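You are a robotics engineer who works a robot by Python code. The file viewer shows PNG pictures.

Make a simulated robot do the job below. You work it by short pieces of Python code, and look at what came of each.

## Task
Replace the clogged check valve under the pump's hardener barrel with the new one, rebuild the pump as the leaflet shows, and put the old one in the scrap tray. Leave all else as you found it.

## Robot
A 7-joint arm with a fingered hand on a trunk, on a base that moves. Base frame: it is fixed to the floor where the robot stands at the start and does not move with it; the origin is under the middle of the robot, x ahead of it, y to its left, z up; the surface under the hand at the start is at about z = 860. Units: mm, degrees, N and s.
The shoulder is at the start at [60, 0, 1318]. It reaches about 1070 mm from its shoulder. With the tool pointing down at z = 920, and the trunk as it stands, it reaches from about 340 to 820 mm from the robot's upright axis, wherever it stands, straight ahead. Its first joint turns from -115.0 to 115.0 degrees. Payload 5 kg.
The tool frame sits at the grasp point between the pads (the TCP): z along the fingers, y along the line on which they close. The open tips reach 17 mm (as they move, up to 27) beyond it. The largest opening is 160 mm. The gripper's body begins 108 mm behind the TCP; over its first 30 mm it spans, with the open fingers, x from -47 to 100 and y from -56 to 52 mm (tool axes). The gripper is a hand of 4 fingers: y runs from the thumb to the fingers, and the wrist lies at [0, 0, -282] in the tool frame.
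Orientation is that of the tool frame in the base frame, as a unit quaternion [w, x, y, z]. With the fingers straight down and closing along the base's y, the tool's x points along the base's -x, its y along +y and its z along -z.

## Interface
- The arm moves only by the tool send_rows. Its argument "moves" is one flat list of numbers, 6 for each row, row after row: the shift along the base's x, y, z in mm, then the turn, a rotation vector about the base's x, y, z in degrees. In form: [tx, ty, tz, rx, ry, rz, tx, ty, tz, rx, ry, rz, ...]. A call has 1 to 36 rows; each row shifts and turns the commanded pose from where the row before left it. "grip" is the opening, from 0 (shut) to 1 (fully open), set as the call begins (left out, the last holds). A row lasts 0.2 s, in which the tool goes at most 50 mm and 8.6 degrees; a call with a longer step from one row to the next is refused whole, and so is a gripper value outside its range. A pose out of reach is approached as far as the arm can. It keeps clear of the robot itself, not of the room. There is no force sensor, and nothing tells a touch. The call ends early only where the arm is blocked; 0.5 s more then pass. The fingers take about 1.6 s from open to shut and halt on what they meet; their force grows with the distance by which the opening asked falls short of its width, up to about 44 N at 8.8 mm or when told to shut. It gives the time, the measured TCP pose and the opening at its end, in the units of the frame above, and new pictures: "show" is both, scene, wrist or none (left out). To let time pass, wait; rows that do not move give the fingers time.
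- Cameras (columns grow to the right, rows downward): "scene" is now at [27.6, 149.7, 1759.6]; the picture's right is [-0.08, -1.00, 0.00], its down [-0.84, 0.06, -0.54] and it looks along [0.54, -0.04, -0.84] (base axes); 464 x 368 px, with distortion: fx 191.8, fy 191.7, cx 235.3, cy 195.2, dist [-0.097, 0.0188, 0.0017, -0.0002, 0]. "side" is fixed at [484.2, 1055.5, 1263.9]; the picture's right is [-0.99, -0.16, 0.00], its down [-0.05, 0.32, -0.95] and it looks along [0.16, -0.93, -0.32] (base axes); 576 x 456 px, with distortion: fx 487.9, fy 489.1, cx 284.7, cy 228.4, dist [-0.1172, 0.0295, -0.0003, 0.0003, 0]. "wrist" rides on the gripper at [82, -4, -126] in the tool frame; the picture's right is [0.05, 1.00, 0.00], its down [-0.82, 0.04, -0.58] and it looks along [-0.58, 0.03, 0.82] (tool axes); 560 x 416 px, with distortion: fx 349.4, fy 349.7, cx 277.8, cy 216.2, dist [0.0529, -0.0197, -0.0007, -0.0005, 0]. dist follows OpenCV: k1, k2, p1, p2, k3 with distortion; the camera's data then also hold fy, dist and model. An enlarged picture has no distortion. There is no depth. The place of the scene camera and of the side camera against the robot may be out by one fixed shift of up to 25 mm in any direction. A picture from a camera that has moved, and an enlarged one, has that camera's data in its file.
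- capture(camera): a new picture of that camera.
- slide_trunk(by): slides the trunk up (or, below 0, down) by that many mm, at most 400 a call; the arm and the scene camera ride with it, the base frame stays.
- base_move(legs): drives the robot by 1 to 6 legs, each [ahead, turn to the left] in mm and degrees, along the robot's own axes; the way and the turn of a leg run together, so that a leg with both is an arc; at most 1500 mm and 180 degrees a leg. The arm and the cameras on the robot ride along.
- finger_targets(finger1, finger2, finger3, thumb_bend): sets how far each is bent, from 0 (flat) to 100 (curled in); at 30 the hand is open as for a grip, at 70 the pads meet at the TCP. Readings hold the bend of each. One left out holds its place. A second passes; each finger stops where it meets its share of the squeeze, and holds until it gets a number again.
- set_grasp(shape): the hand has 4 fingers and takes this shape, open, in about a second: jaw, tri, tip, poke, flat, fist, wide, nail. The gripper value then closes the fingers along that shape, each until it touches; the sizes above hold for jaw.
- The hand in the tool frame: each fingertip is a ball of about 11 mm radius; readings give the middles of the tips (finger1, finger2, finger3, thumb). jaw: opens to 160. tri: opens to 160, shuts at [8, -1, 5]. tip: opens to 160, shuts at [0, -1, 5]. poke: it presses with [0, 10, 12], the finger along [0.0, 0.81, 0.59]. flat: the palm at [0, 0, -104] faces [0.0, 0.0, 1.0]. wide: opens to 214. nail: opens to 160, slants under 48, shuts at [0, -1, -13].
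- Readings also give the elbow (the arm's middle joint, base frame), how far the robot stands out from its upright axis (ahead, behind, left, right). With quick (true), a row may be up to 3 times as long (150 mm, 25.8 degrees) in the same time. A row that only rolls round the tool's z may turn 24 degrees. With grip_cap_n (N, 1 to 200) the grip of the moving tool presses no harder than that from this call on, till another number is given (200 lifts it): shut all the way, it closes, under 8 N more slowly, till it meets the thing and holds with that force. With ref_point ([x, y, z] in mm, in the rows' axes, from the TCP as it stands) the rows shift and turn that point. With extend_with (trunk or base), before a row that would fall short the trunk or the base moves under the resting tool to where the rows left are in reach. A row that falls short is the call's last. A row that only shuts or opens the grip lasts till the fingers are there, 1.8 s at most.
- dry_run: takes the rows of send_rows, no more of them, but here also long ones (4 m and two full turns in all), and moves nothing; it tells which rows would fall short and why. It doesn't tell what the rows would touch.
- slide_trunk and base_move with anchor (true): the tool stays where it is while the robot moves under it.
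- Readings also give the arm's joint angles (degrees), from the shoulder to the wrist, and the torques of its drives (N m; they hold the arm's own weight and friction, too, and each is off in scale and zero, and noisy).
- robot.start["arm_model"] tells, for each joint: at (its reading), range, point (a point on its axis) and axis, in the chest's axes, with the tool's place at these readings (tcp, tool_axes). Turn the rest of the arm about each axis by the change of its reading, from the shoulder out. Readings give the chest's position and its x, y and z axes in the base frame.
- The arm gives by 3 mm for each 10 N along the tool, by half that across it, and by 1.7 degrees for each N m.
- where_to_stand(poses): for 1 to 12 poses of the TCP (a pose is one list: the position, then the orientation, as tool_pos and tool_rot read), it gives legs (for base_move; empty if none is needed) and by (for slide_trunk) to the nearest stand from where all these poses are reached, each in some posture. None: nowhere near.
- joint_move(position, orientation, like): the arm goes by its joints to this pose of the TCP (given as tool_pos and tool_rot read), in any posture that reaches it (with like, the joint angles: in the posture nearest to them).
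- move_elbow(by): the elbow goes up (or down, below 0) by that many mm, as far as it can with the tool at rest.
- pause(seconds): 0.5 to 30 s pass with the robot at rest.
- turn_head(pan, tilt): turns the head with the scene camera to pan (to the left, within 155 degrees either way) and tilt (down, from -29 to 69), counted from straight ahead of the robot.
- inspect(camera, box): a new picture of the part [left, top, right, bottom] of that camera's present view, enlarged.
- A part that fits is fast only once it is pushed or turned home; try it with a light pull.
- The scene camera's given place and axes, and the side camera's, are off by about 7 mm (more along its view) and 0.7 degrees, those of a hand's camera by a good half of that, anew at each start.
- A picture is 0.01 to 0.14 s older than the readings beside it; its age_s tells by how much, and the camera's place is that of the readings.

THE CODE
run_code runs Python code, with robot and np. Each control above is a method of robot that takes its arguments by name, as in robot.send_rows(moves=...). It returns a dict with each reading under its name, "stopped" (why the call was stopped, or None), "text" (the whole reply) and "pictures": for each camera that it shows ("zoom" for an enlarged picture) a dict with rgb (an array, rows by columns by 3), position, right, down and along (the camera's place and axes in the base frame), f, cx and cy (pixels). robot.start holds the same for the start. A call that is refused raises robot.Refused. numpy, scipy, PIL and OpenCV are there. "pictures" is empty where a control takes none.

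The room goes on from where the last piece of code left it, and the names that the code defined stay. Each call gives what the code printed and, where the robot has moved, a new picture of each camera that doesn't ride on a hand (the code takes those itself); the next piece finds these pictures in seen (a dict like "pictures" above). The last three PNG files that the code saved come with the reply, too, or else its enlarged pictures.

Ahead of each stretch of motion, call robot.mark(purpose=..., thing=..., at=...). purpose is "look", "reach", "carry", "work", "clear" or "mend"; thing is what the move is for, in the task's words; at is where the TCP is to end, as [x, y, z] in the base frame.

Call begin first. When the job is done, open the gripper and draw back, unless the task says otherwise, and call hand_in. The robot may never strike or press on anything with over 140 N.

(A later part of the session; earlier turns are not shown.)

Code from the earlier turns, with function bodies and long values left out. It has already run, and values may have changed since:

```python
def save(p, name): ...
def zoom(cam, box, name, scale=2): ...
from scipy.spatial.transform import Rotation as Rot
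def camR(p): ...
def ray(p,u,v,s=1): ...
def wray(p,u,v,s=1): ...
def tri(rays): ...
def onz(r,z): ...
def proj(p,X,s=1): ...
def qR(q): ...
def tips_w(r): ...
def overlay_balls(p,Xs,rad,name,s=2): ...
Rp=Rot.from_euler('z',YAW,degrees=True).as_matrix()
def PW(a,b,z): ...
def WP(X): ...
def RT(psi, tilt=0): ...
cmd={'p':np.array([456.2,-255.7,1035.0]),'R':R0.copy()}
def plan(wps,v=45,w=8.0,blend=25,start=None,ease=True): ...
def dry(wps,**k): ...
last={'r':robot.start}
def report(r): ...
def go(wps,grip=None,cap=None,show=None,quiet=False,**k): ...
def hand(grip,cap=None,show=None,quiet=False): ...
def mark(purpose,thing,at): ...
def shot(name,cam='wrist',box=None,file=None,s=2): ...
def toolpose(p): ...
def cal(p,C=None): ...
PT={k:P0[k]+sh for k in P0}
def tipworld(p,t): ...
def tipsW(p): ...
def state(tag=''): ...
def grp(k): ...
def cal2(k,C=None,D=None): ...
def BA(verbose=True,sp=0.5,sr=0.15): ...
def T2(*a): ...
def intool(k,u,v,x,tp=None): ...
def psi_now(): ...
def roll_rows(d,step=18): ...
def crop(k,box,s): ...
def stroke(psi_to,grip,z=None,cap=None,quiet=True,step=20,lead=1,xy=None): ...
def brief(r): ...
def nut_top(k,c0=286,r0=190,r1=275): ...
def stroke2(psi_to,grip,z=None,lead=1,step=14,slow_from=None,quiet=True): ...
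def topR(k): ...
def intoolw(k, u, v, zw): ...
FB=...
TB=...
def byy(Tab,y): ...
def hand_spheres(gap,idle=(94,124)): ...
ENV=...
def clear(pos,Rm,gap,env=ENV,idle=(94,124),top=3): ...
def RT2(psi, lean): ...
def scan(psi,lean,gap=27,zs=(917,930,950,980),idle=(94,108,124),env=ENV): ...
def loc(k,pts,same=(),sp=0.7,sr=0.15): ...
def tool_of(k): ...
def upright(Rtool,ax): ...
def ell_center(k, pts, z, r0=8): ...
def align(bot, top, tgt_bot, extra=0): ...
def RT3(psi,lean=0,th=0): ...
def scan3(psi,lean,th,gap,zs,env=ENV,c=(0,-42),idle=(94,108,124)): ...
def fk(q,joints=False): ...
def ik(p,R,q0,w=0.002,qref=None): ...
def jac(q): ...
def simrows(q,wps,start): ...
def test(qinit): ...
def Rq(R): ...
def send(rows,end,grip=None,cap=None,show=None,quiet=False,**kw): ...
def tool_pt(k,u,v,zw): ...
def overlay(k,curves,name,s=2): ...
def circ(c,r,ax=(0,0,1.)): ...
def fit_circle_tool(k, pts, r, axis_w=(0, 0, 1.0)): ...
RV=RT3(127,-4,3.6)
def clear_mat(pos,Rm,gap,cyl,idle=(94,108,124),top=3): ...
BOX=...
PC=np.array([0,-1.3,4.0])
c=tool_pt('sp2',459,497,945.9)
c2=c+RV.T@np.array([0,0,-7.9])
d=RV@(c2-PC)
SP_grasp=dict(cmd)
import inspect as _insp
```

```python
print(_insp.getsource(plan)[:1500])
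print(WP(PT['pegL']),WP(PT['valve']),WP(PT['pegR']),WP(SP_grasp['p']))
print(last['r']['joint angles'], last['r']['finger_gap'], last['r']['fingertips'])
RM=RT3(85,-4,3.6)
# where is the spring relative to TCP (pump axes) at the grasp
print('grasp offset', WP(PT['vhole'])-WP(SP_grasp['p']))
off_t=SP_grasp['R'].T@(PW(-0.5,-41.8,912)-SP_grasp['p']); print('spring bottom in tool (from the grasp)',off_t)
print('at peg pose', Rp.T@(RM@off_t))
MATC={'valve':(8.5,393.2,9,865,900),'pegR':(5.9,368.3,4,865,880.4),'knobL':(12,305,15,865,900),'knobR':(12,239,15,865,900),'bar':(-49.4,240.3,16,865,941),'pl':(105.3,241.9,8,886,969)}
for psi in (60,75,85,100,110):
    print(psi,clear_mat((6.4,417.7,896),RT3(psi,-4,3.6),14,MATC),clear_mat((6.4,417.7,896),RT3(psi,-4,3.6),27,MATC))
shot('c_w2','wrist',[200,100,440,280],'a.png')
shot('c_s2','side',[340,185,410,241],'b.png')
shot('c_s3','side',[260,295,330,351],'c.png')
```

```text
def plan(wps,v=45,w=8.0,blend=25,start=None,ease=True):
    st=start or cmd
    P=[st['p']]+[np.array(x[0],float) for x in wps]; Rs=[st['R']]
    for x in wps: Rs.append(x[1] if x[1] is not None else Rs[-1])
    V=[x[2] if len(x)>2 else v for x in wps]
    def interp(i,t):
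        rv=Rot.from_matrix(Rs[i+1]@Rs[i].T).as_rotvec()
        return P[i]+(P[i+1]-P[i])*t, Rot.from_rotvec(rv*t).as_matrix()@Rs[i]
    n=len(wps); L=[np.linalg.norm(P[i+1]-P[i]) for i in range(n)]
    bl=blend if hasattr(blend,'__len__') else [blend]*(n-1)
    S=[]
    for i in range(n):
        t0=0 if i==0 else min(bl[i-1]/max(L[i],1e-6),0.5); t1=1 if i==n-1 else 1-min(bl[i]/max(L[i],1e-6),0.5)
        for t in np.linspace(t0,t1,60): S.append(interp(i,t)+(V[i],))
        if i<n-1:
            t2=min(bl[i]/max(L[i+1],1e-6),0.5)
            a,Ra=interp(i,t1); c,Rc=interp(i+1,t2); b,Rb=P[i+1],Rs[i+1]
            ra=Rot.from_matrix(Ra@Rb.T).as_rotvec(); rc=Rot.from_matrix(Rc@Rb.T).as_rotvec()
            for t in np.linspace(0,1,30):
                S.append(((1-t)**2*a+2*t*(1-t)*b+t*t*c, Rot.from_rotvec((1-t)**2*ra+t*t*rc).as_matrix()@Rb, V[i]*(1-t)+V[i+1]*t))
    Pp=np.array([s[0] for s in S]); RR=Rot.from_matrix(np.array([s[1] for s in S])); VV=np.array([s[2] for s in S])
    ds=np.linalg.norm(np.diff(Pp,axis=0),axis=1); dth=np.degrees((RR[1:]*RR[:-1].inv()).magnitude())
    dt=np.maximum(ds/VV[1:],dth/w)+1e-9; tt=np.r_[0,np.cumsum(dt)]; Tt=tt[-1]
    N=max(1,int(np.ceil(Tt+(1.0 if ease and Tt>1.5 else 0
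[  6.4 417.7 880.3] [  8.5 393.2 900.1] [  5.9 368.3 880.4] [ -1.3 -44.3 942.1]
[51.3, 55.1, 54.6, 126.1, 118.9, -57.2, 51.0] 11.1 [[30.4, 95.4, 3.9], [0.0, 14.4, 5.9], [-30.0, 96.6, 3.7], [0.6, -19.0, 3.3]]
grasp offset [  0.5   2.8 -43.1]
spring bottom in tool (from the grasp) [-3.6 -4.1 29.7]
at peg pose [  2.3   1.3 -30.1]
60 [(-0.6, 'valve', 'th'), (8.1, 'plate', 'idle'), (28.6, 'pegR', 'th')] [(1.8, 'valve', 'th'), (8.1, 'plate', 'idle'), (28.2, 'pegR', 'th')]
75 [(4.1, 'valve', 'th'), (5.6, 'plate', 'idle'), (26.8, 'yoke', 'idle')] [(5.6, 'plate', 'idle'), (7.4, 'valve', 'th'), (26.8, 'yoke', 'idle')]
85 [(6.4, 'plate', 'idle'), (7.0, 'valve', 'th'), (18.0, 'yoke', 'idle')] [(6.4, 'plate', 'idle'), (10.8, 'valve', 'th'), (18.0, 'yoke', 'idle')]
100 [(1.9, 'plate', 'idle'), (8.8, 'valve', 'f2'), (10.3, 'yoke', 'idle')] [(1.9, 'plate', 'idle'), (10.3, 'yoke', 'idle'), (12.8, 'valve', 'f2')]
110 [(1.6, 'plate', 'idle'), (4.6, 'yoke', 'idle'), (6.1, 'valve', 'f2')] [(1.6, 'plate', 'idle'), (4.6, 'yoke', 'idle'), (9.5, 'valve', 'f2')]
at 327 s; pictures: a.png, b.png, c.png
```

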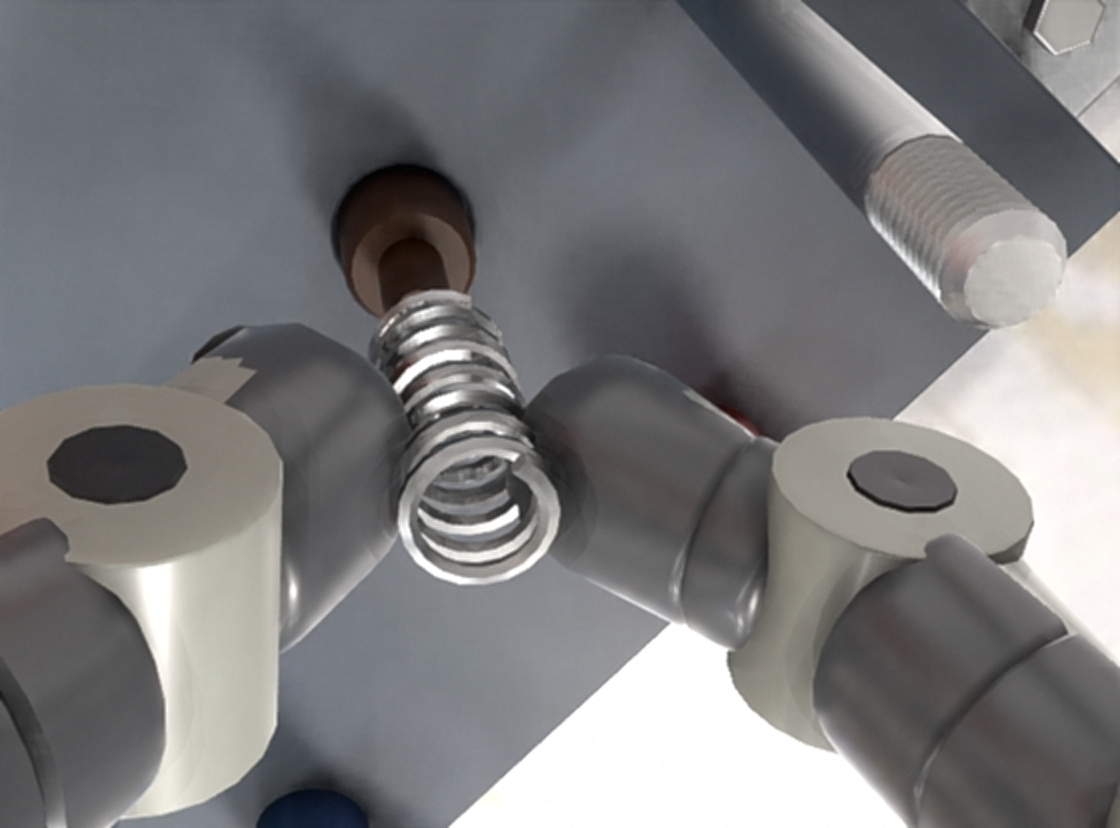

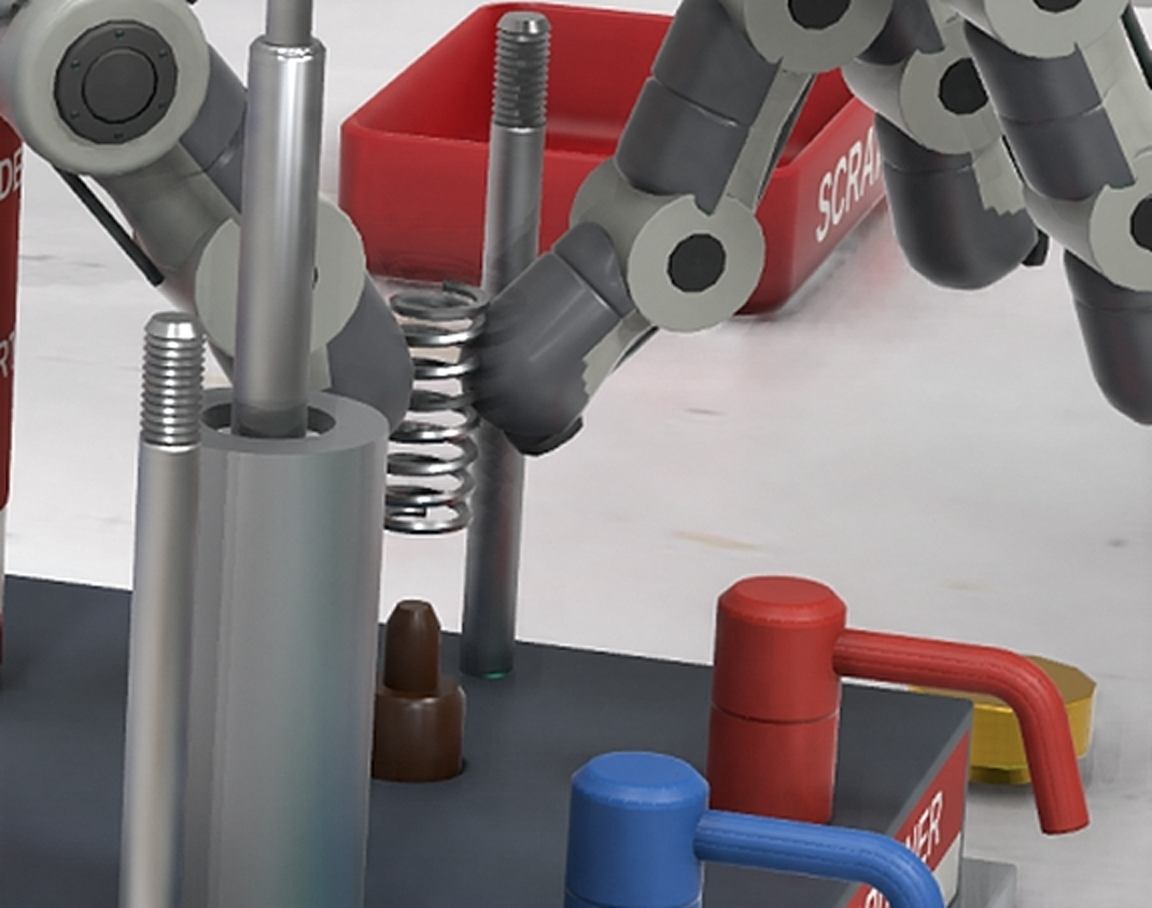

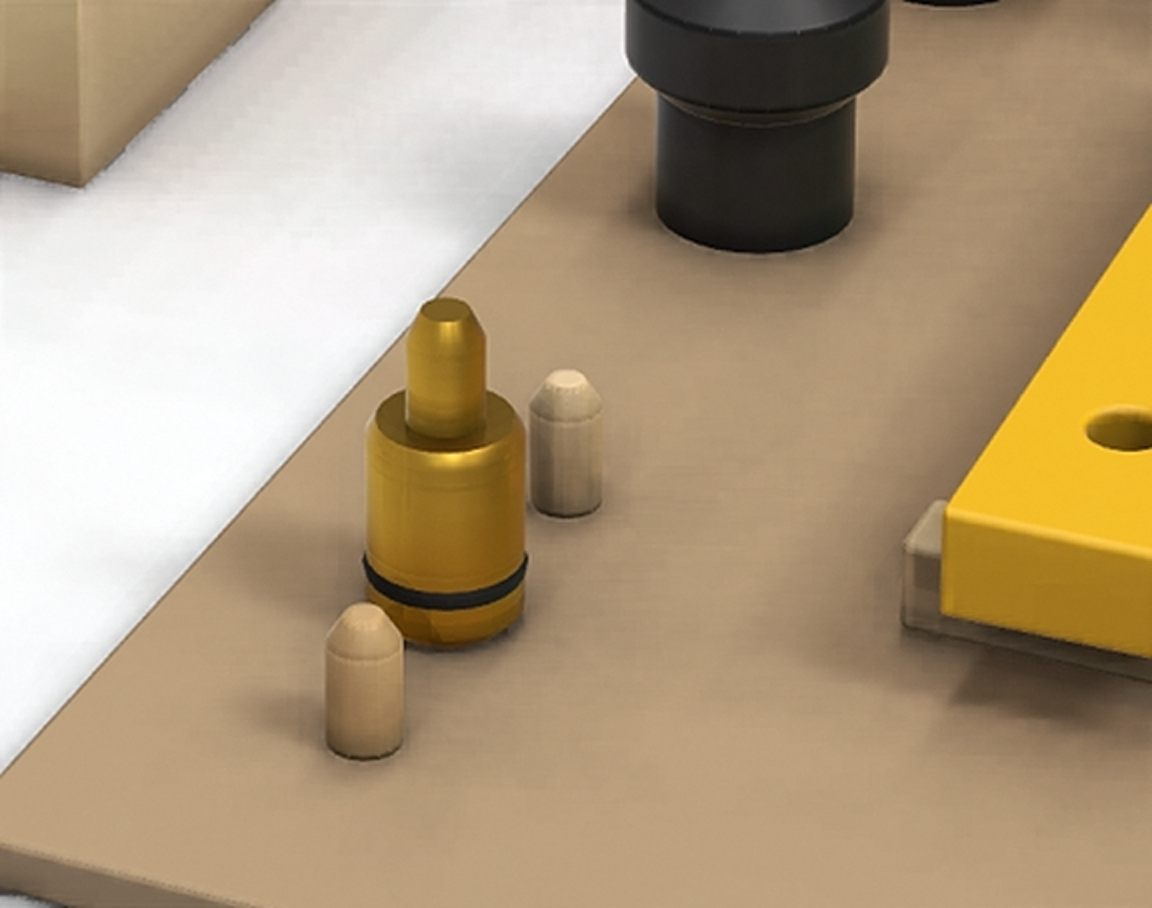

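```python
wps=[(PW(-1.3,-44.3,1000),None,22),(PW(-8,-44.3,1072),None,36),(PW(-50,10,1085),RT3(112,-4,3.6),44),(PW(-50,150,1075),RT3(95,-4,3.6),46),(PW(4.5,416.4,1000),RM,46),(PW(4.5,416.4,917),RM,26)]
Q=simrows(last['r']['joint angles'],wps,dict(cmd)); print(len(Q)); print(np.round(Q[::2]))
rows,_=plan(wps); p,R=cmd['p'].copy(),cmd['R'].copy()
for r in rows:
    p=p+r[:3]; R=Rot.from_rotvec(np.radians(r[3:])).as_matrix()@R
    sb=WP(p+R@off_t)
    print(np.round(WP(p)),np.round(sb),clear(WP(p),R,12,{**ENV,**MATC},top=1))
dry(wps)
```

```text
19
[[ 52.  54.  56. 126. 121. -58.  50.]
 [ 57.  48.  63. 128. 131. -61.  45.]
 [ 57.  40.  69. 130. 142. -62.  52.]
 [ 43.  38.  65. 127. 148. -61.  70.]
 [ 26.  41.  58. 119. 151. -62.  85.]
 [ 13.  48.  53. 107. 152. -66.  94.]
 [  1.  56.  49.  92. 153. -71.  99.]
 [-10.  66.  46.  73. 156. -77. 102.]
 [-13.  72.  44.  68. 154. -75. 101.]
 [-14.  75.  43.  66. 152. -73. 100.]]
[ -1. -44. 976.] [ -0. -42. 946.] [(13.0, 'lidR', 'th')]
[ -2. -44. 999.] [ -1. -42. 969.] [(14.7, 'lidR', 'th')]
[  -4.  -44. 1030.] [  -3.  -42. 1000.] [(30.1, 'lidR', 'th')]
[ -10.  -41. 1064.] [  -9.  -38. 1034.] [(49.8, 'pinL', 'th')]
[ -31.  -15. 1079.] [ -29.  -13. 1049.] [(39.6, 'pinL', 'th')]
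[ -48.   19. 1084.] [ -47.   21. 1054.] [(29.9, 'pinL', 'th')]
[ -50.   62. 1081.] [ -48.   64. 1051.] [(32.4, 'pinL', 'th')]
[ -50.  106. 1078.] [ -48.  108. 1048.] [(61.3, 'pinL', 'th')]
[ -49.  150. 1074.] [ -47.  152. 1044.] [(84.1, 'tieL', 'th')]
[ -41.  192. 1063.] [ -39.  194. 1033.] [(107.1, 'tieL', 'th')]
[ -33.  234. 1051.] [ -31.  235. 1021.] [(95.6, 'bar', 'th')]
[ -24.  276. 1040.] [ -22.  277. 1010.] [(86.4, 'bar', 'f2')]
[ -16.  317. 1028.] [-14. 319. 998.] [(93.6, 'bar', 'f2')]
[  -7.  359. 1016.] [ -5. 360. 986.] [(102.9, 'valve', 'th')]
[   1.  400. 1004.] [  3. 401. 974.] [(87.5, 'valve', 'th')]
[  4. 416. 978.] [  7. 418. 948.] [(63.4, 'valve', 'th')]
[  4. 416. 953.] [  7. 418. 923.] [(39.3, 'valve', 'th')]
[  4. 416. 928.] [  7. 418. 898.] [(16.8, 'valve', 'th')]
[  4. 416. 917.] [  7. 418. 887.] [(8.6, 'valve', 'th')]
18 every row is in reach
fingertips at the last pose, as now bent (base frame): [[491.0, 400.0, 921.0], [577.0, 400.0, 912.0], [509.0, 457.0, 917.0], [607.0, 390.0, 913.0]]
at 327 s; pictures: scene, side
```

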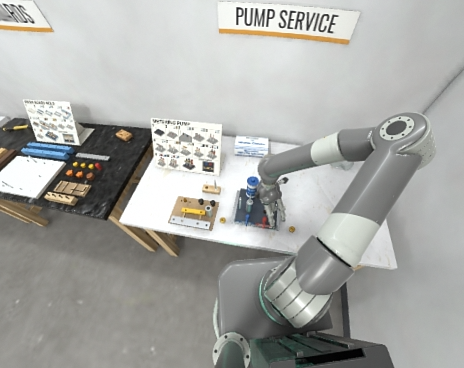

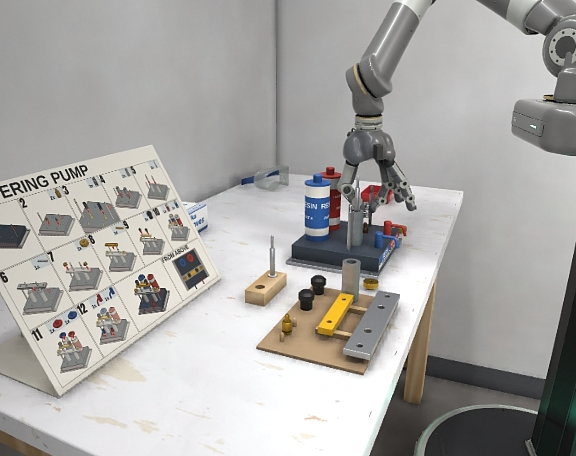

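```python
mark('carry','spring',PW(4.5,416.4,896))
wps[-1]=(PW(4.5,416.4,917),RM,24)
r=go(wps)
shot('sp_w','wrist',[200,100,440,280],'a.png')
shot('sp_s','side',[250,290,320,346],'b.png')
shot('sp_sc','scene',[150,180,220,236],'c.png')
state()
```

```text
t 331.3 stop None pump [  4.1 419.1 917.6] err(pump) [-0.4  2.7  0.6] rot [-0.3, -0.11, 0.33] gap 10.7
  tips [[29.5, 94.3, 4.1], [0.0, 14.4, 5.9], [-30.0, 96.6, 3.7], [0.1, -16.7, 2.3]] bend [27.0, 69.0, 25.0, 67.0]
  q [-11.5, 78.3, 50.1, 65.3, 145.9, -77.2, 104.1] tau [0.23, -34.62, 8.53, -3.91, 0.25, -0.19, 0.38]
 cam-derived TCP [  6.1 418.4 917.5] err [1.6 2.  0.5] rot [-0.18, -0.01, 0.18]
at 331 s; pictures: scene, side, a.png, b.png, c.png
```

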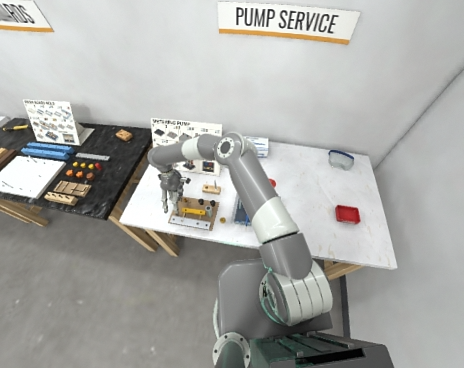

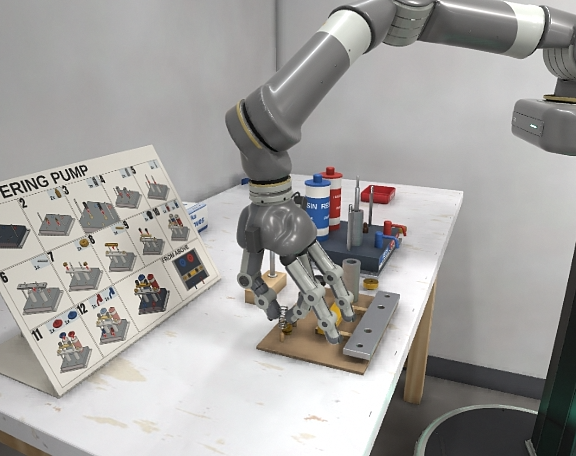

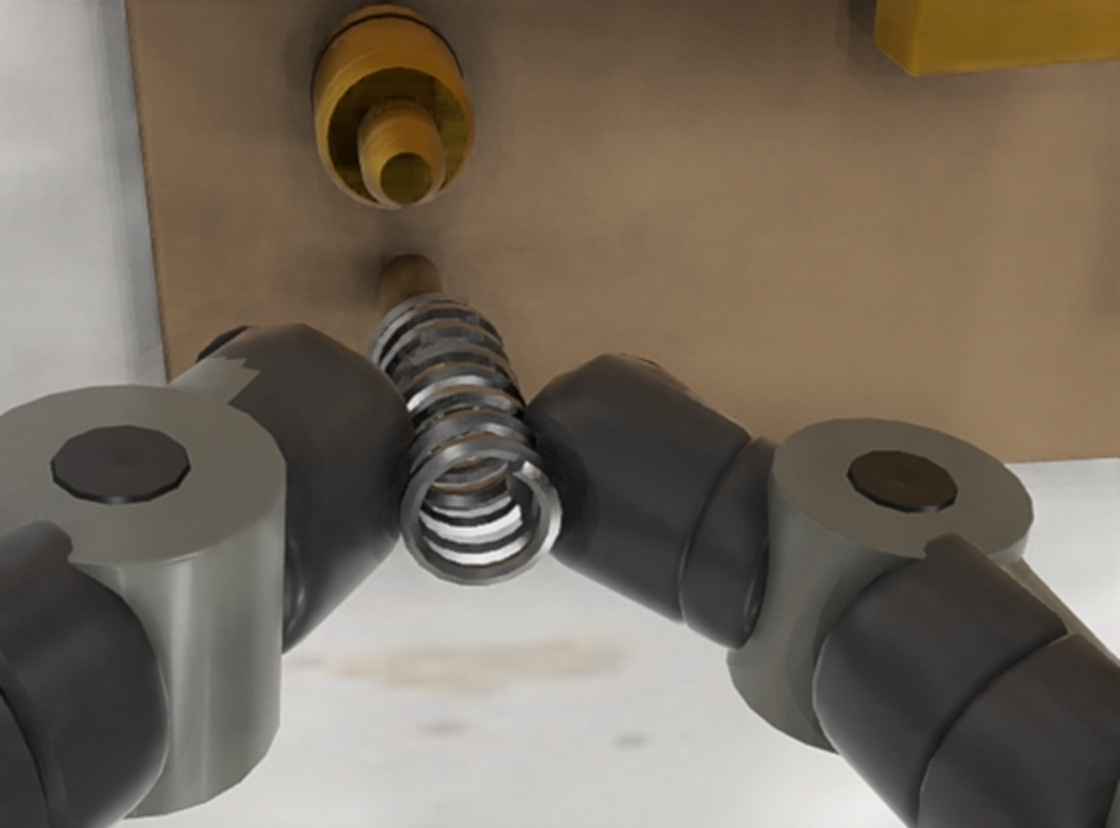

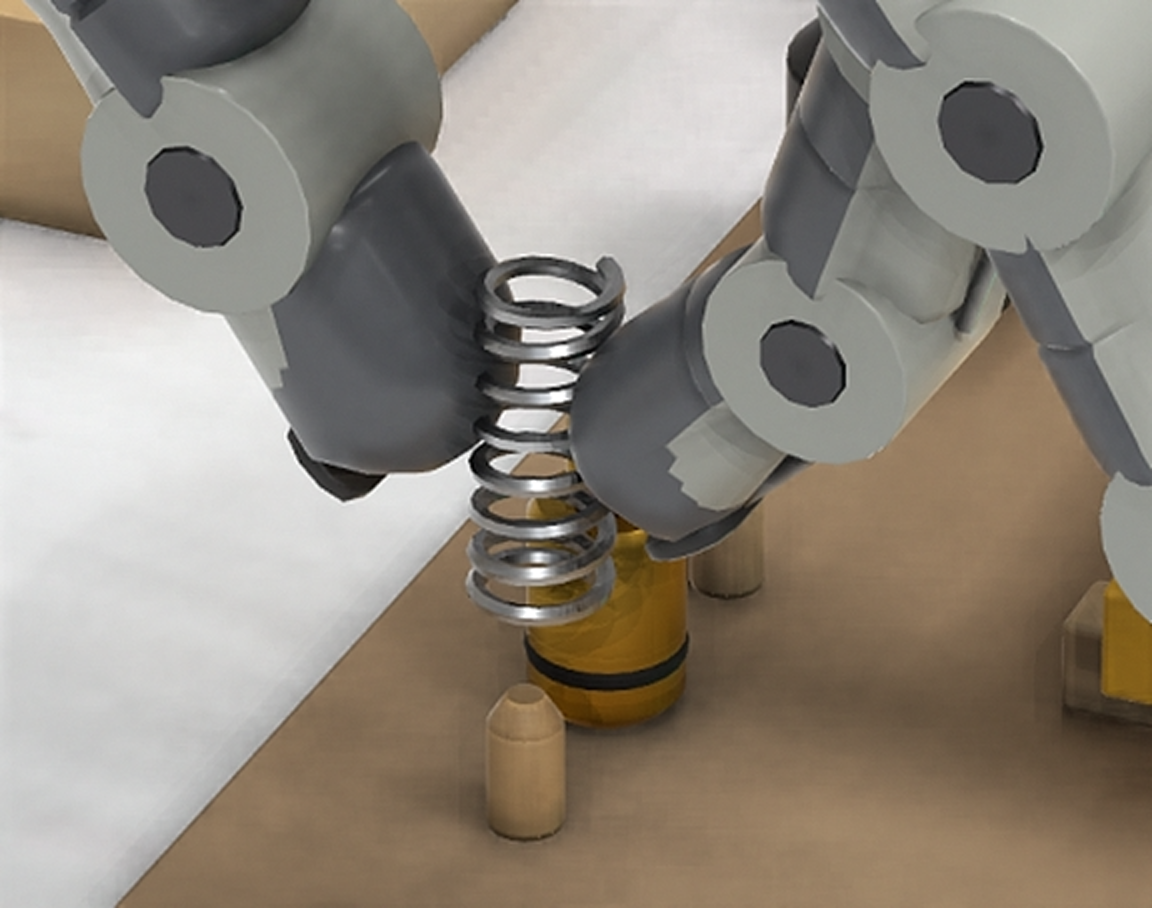

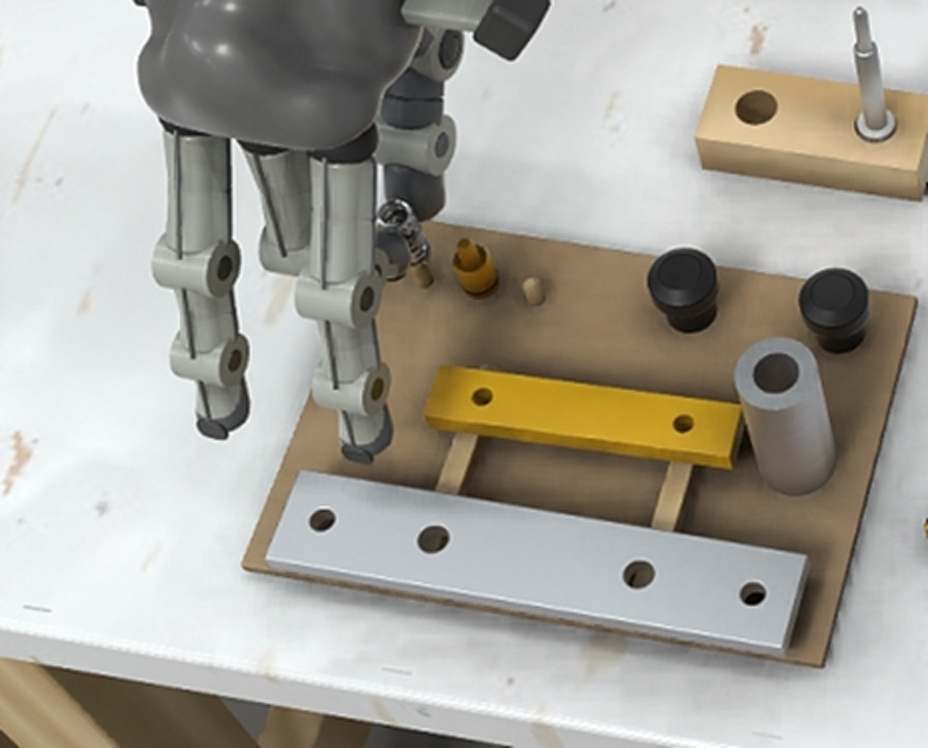

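```python
loc('sp_w',[('valve',406,177)])
top,e1=T2(('sp_w',480,515),('sp_s',552,290)); 
print('top',WP(top),e1)
# bottom ring: far rim in wrist pic
for zb in (888,889,890,891):
    c,rr=ell_center('sp_w',[(370,350),(378,325),(400,302),(435,292),(468,300),(490,318)],zb,7); print(zb,WP(c),round(rr,2),'side px',proj(cal2('sp_s'),c,2))
print('peg top side px',proj(cal2('sp_s'),PT['pegL'],2),' peg base wrist px',proj(cal2('sp_w'),PT['pegL']-[0,0,14.9],2))
c,rr=ell_center('sp_w',[(380,282),(388,262),(409,254),(430,261),(440,280)],865.4,3.7); print('peg base from wrist',WP(c),rr)
print('peg top from side',WP(onz(wray(cal2('sp_s'),524,694,2),880.3)))
shot('tr_sc','scene',[322,190,372,240],'a.png')
shot('tr_s','side',[350,172,406,216],'b.png')
```

```text
loc sp_w [-1.01, -0.9, -0.25] [-0.01, 0.01, -0.02] res [0.12, -0.12]
top [  4.3 416.1 922.7] [0.2, 0.2]
888 [  5.3 416.9 888. ] 6.84 side px [[538. 616.]]
889 [  5.4 416.4 889. ] 6.8 side px [[539.2 604.2]]
890 [  5.5 415.9 890. ] 6.76 side px [[540.4 592.5]]
891 [  5.5 415.5 891. ] 6.71 side px [[541.7 580.8]]
peg top side px [[524.2 688.7]]  peg base wrist px [[408.  276.8]]
peg base from wrist [  6.2 418.4 865.4] 3.562206221822215
peg top from side [  6.  418.7 880.3]
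at 331 s; pictures: a.png, b.png
```

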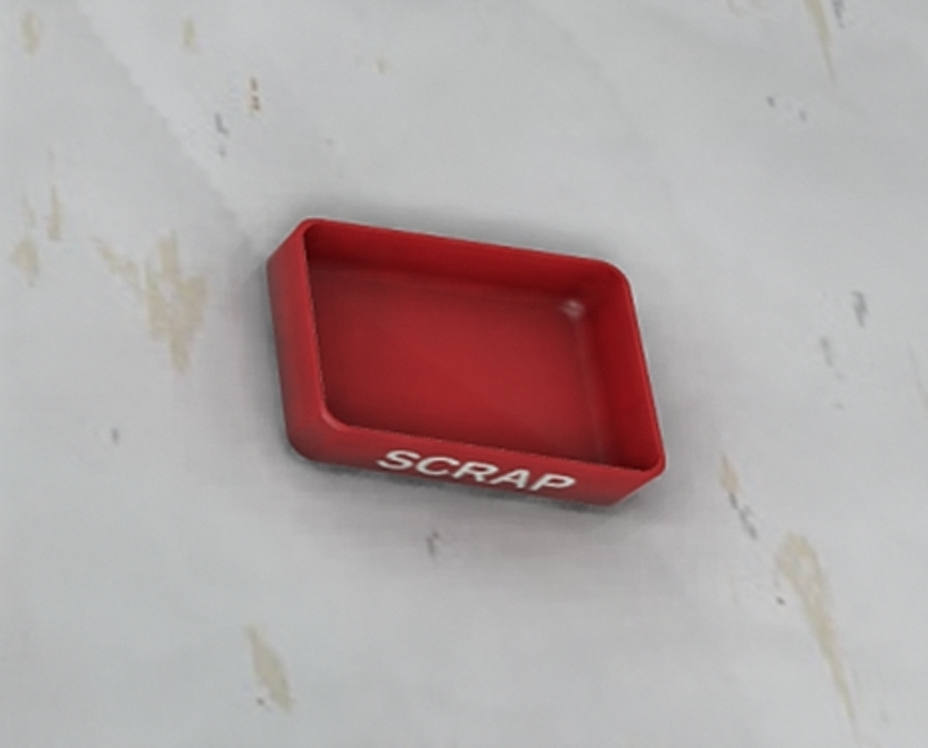

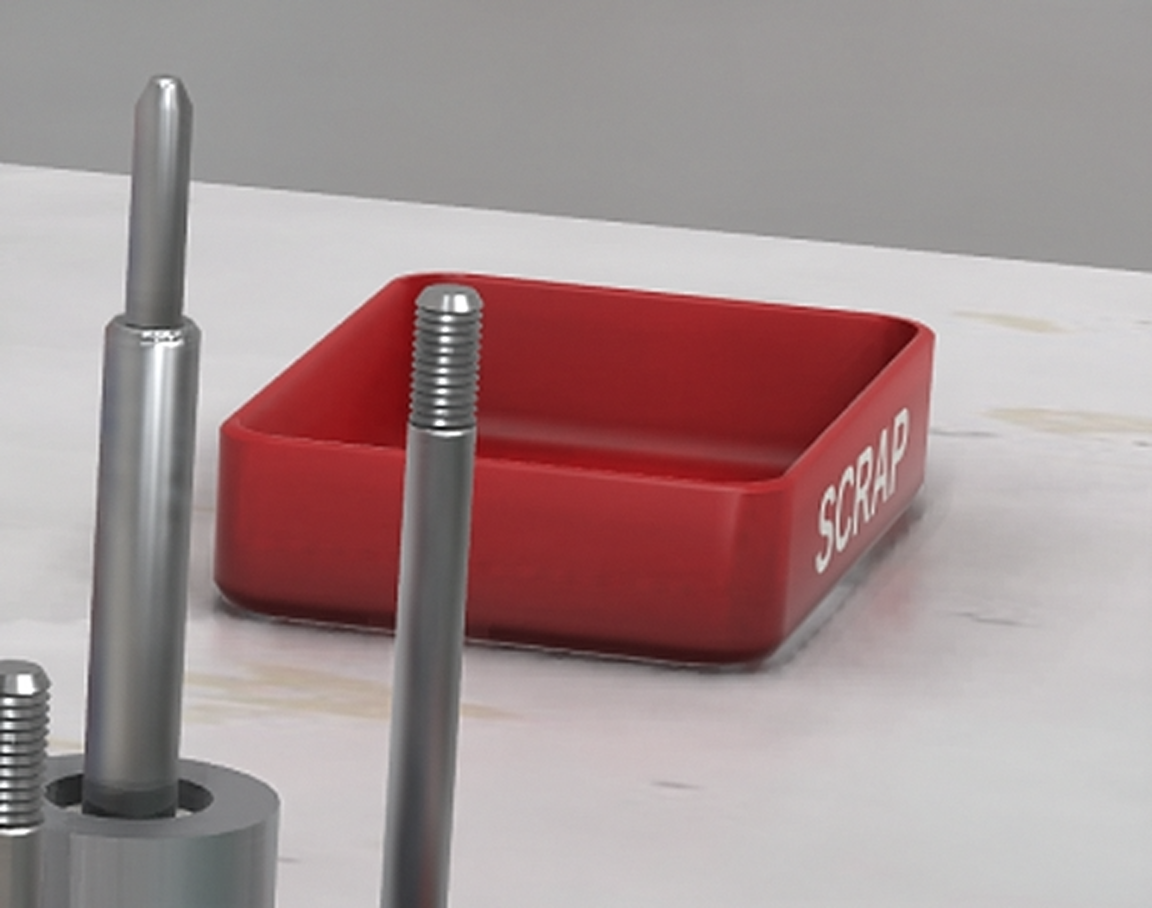

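```python
for nm,a,b in [('BL',(305,220),(228,428)),('FL',(330,421),(778,487)),('FR',(661,467),(925,325)),('BR',(622,268),(410,275))]:
    X,e=T2(('tr_sc',)+a,('tr_s',)+b); print(nm,WP(X),e)
p0=WP(cmd['p'])
r=go([(PW(p0[0]+0.9,p0[1]+2.3,912),None,8),(PW(p0[0]+1.1,p0[1]+2.3,895),None,9)],blend=2)
shot('sp_w2','wrist',[200,100,440,280],'a.png')
shot('sp_s2','side',[250,290,320,346],'b.png')
```

```text
BL [ 116.6 -434.6  889.1] [0.2, 0.2]
FL [  31.5 -433.3  889.6] [0.8, 0.8]
FR [  33.2 -547.1  888.9] [1.1, 1.1]
BR [ 117.1 -548.9  887.7] [0.2, 0.2]
t 332.5 stop None pump [  3.9 419.1 894.9] err(pump) [-1.7  0.4 -0.1] rot [-0.23, -0.02, 0.33] gap 10.7
  tips [[29.5, 94.3, 4.1], [0.0, 14.4, 5.9], [-30.0, 96.6, 3.7], [0.1, -16.7, 2.3]] bend [27.0, 69.0, 25.0, 67.0]
  q [-12.4, 80.6, 49.3, 63.6, 144.8, -75.9, 103.3] tau [-0.29, -33.85, 8.86, -3.83, 0.21, -0.19, 0.36]
at 332 s; pictures: scene, side, a.png, b.png
```

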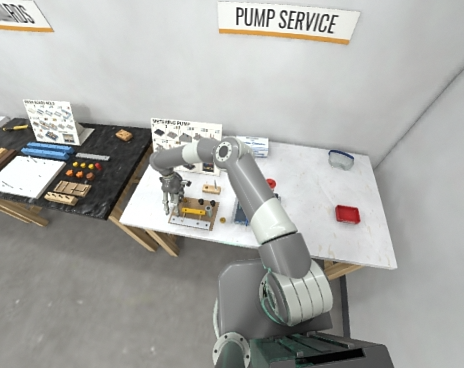

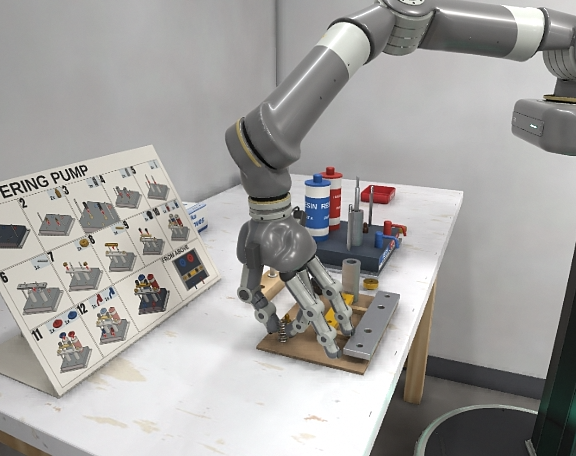

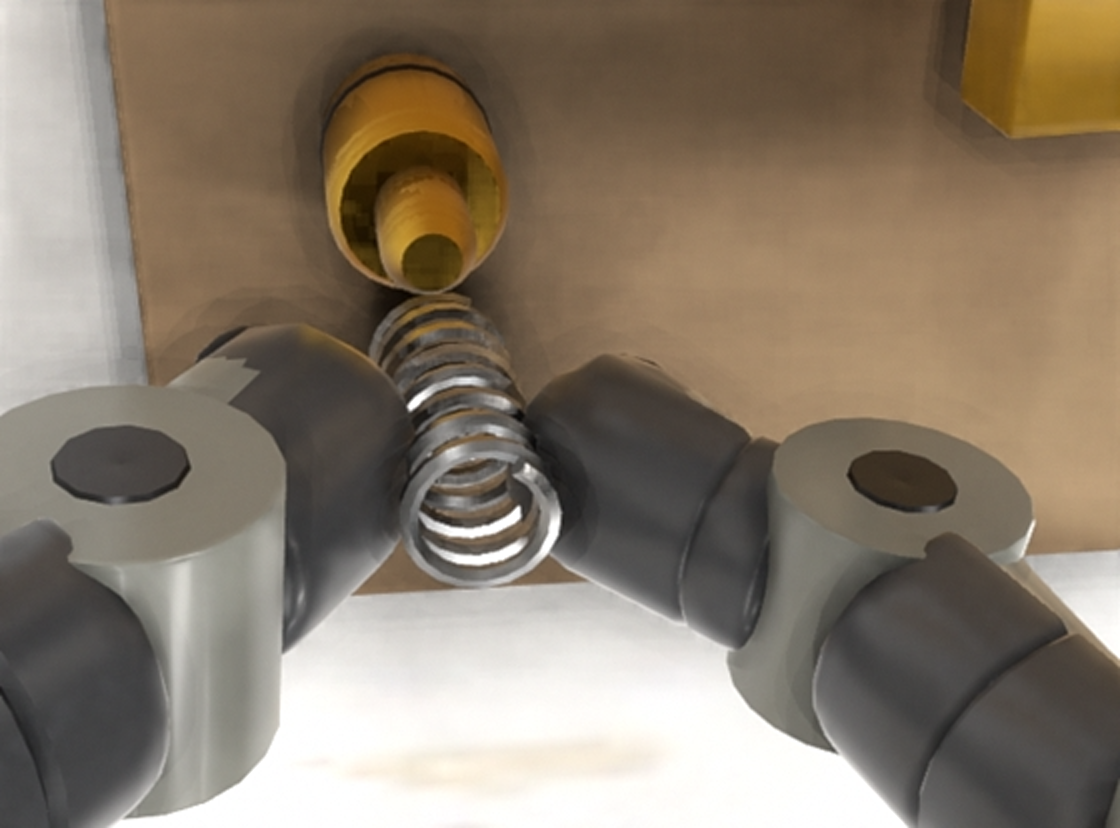

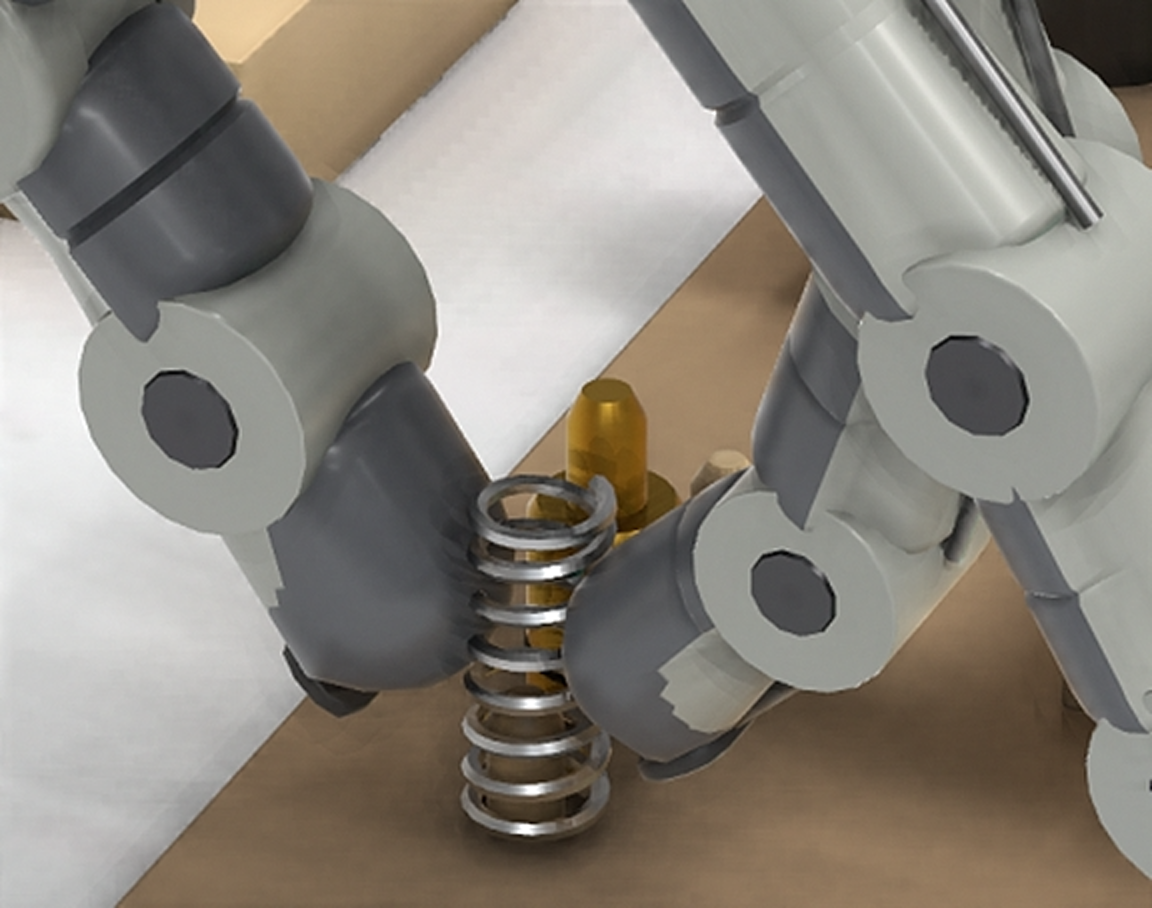

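```python
def onb(r,b):
    o,d=r; ob=WP(o); db=Rp.T@d; return ob+db*(b-ob[1])/db[1]
for nm,u,v,b in [('f nail',665,780,420),('f ball',668,760,420),('th nail',343,716,417),('th ball',395,688,417),('spring top',545,511,418),('spring low',535,838,425)]:
    print(nm,onb(wray(cal2('sp_s2'),u,v,2),b))
print(WP(cmd['p']))
# valve geometry from the earlier side picture
for nm,u,v in [('tip',412,605),('body top near',420,703),('body top ctr',420,688),('hole ctr',418,765)]:
    print(nm,onb(wray(cal2('c_s2'),u,v,2),-41.8))
for nm,u,v in [('tip',447,310),('body top ctr',447,421),('shoulder',447,438),('oring',446,562),('bottom',445,608)]:
    print('new',nm,onb(wray(cal2('c_s3'),u,v,2),393.2))
for z in (915,916,917,918):
    print(z,clear((-1.3,-43.5,z),RV,16,top=4),clear((-1.3,-43.5,z),RV,26,top=4))
```

```text
f nail [ -9.4 420.  875.4]
f ball [ -9.7 420.  877.7]
th nail [ 26.  417.  872.1]
th ball [ 20.4 417.  876.5]
spring top [  4.  418.  900.2]
spring low [  2.  425.  869.1]
[  5.6 418.7 895. ]
tip [  0.3 -41.8 923.5]
body top near [ -1.6 -41.8 908.9]
body top ctr [ -1.5 -41.8 911.2]
hole ctr [ -1.9 -41.8 899.4]
new tip [  8.3 393.2 899.6]
new body top ctr [  8.2 393.2 887.3]
new shoulder [  8.2 393.2 885.4]
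new oring [  8.3 393.2 871.5]
new bottom [  8.4 393.2 866.3]
915 [(6.7, 'tieR', 'idle'), (9.3, 'spR3', 'idle'), (10.0, 'spR', 'f2'), (12.7, 'lidR', 'palm')] [(6.7, 'tieR', 'idle'), (9.3, 'spR3', 'idle'), (9.9, 'spR', 'f2'), (12.7, 'lidR', 'palm')]
916 [(7.2, 'tieR', 'idle'), (9.6, 'spR3', 'idle'), (10.2, 'spR', 'f2'), (13.0, 'lidR', 'palm')] [(7.2, 'tieR', 'idle'), (9.6, 'spR3', 'idle'), (10.2, 'spR', 'f2'), (13.0, 'lidR', 'palm')]
917 [(7.7, 'tieR', 'idle'), (9.9, 'spR3', 'idle'), (10.3, 'spR', 'f2'), (13.3, 'lidR', 'palm')] [(7.7, 'tieR', 'idle'), (9.9, 'spR3', 'idle'), (10.3, 'spR', 'f2'), (13.3, 'lidR', 'palm')]
918 [(8.2, 'tieR', 'idle'), (10.3, 'spR', 'f2'), (10.3, 'spR3', 'idle'), (13.7, 'lidR', 'palm')] [(8.2, 'tieR', 'idle'), (10.3, 'spR', 'f2'), (10.3, 'spR3', 'idle'), (13.7, 'lidR', 'palm')]
at 332 s; pictures: none, as the robot has not moved
```

```python
PCv=np.array([0,-1.2,4.6])
print(Rp.T@RV@PCv, Rp.T@RM@PCv)
for y in (12,14.4,18,22,26): print(y,np.round(byy(FB,y),1).tolist(),np.round(byy(TB,y+1.5),1).tolist())
p0=WP(cmd['p'])
r=go([(PW(p0[0],p0[1],893.8),None,5)],quiet=True)
SP_park=dict(cmd)
mark('clear','spring',PW(p0[0],p0[1],960))
r=hand(0.15)
shot('sp_w3','wrist',[200,100,440,280],'a.png')
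shot('sp_s3','side',[250,290,320,346],'b.png')
tv=PW(-0.5,-41.8,921)-RV@PCv; print(WP(tv))
tvp=WP(tv)
wps=[(PW(p0[0],p0[1],930),None,18),(PW(p0[0],p0[1]-3,1000),None,40),(PW(-50,150,1075),RT3(95,-4,3.6),48),(PW(-50,10,1085),RT3(112,-4,3.6),48),(PW(-6,tvp[1],1072),RV,42),(PW(tvp[0],tvp[1],1000),RV,38),(PW(tvp[0],tvp[1],940),RV,26)]
Q=simrows(r['joint angles'],wps,dict(cmd)); print(len(Q)); print(np.round(Q[::3]))
rows,_=plan(wps); p,R=cmd['p'].copy(),cmd['R'].copy()
for r_ in rows:
    p=p+r_[:3]; R=Rot.from_rotvec(np.radians(r_[3:])).as_matrix()@R
    print(np.round(WP(p)),clear(WP(p),R,24,{**ENV,**MATC},idle=(124,),top=1))
```

```text
[ 0.9  0.3 -4.7] [ 0.9 -0.4 -4.7]
12 [[52.7, -49.5], [34.8, -12.4], [12.6, 3.5]] [[-51.3, -49.6], [-23.5, -17.5], [-13.5, 3.5]]
14.4 [[53.4, -49.6], [36.1, -12.1], [14.4, 3.9]] [[-52.8, -49.8], [-25.7, -17.5], [-15.9, 3.4]]
18 [[54.9, -49.8], [38.6, -11.5], [18.0, 4.7]] [[-55.0, -50.2], [-29.0, -17.4], [-19.5, 3.3]]
22 [[56.5, -50.0], [41.5, -10.8], [22.0, 5.6]] [[-58.2, -50.1], [-33.5, -16.5], [-23.5, 3.2]]
26 [[58.3, -50.5], [44.6, -10.9], [26.0, 5.7]] [[-60.8, -50.7], [-37.3, -16.2], [-27.5, 3.4]]
t 334.2 stop None pump [  4.  418.9 893.9] err(pump) [-1.6  0.2  0.1] rot [-0.14, -0.1, 0.17] gap 24.3
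  tips [[29.9, 122.0, -12.4], [0.4, 22.2, 5.2], [-29.8, 122.9, -13.0], [-0.4, -24.7, 3.9]] bend [4.0, 64.0, 2.0, 64.0]
  q [-12.4, 80.7, 49.2, 63.5, 144.7, -75.7, 103.3] tau [-0.27, -34.06, 8.69, -4.09, 0.28, -0.16, 0.4]
[ -1.4 -42.1 925.7]
20
[[-12.  80.  50.  64. 145. -76. 104.]
 [ -9.  71.  52.  69. 151. -82. 106.]
 [  8.  58.  57.  96. 148. -74. 103.]
 [ 29.  48.  64. 117. 146. -69.  94.]
 [ 54.  45.  74. 130. 141. -69.  72.]
 [ 61.  55.  71. 128. 129. -72.  52.]
 [ 56.  64.  60. 126. 115. -67.  57.]]
[  6. 419. 903.] [(10.0, 'valve', 'th')]
[  6. 419. 922.] [(15.8, 'valve', 'th')]
[  6. 418. 951.] [(39.1, 'valve', 'th')]
[  5. 414. 989.] [(74.3, 'valve', 'th')]
[  -2.  378. 1011.] [(94.5, 'valve', 'th')]
[ -11.  336. 1023.] [(101.0, 'bar', 'f2')]
[ -20.  293. 1035.] [(85.7, 'bar', 'f2')]
[ -29.  250. 1047.] [(90.7, 'bar', 'f2')]
[ -38.  207. 1059.] [(104.7, 'bar', 'f2')]
[ -47.  164. 1071.] [(89.3, 'tieL', 'th')]
[ -50.  119. 1077.] [(70.3, 'pinL', 'th')]
[ -50.   73. 1080.] [(35.7, 'pinL', 'th')]
[ -50.   28. 1084.] [(24.1, 'pinL', 'th')]
[ -35.   -8. 1080.] [(32.3, 'pinL', 'th')]
[ -12.  -34. 1071.] [(44.7, 'pinL', 'th')]
[  -4.  -42. 1038.] [(28.7, 'lidR', 'th')]
[  -2.  -42. 1003.] [(16.3, 'lidR', 'th')]
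[ -1. -42. 976.] [(14.5, 'lidR', 'th')]
[ -1. -42. 951.] [(16.6, 'resR', 'th')]
[ -1. -42. 940.] [(13.9, 'spR', 'f2')]
at 334 s; pictures: scene, side, a.png, b.png
```

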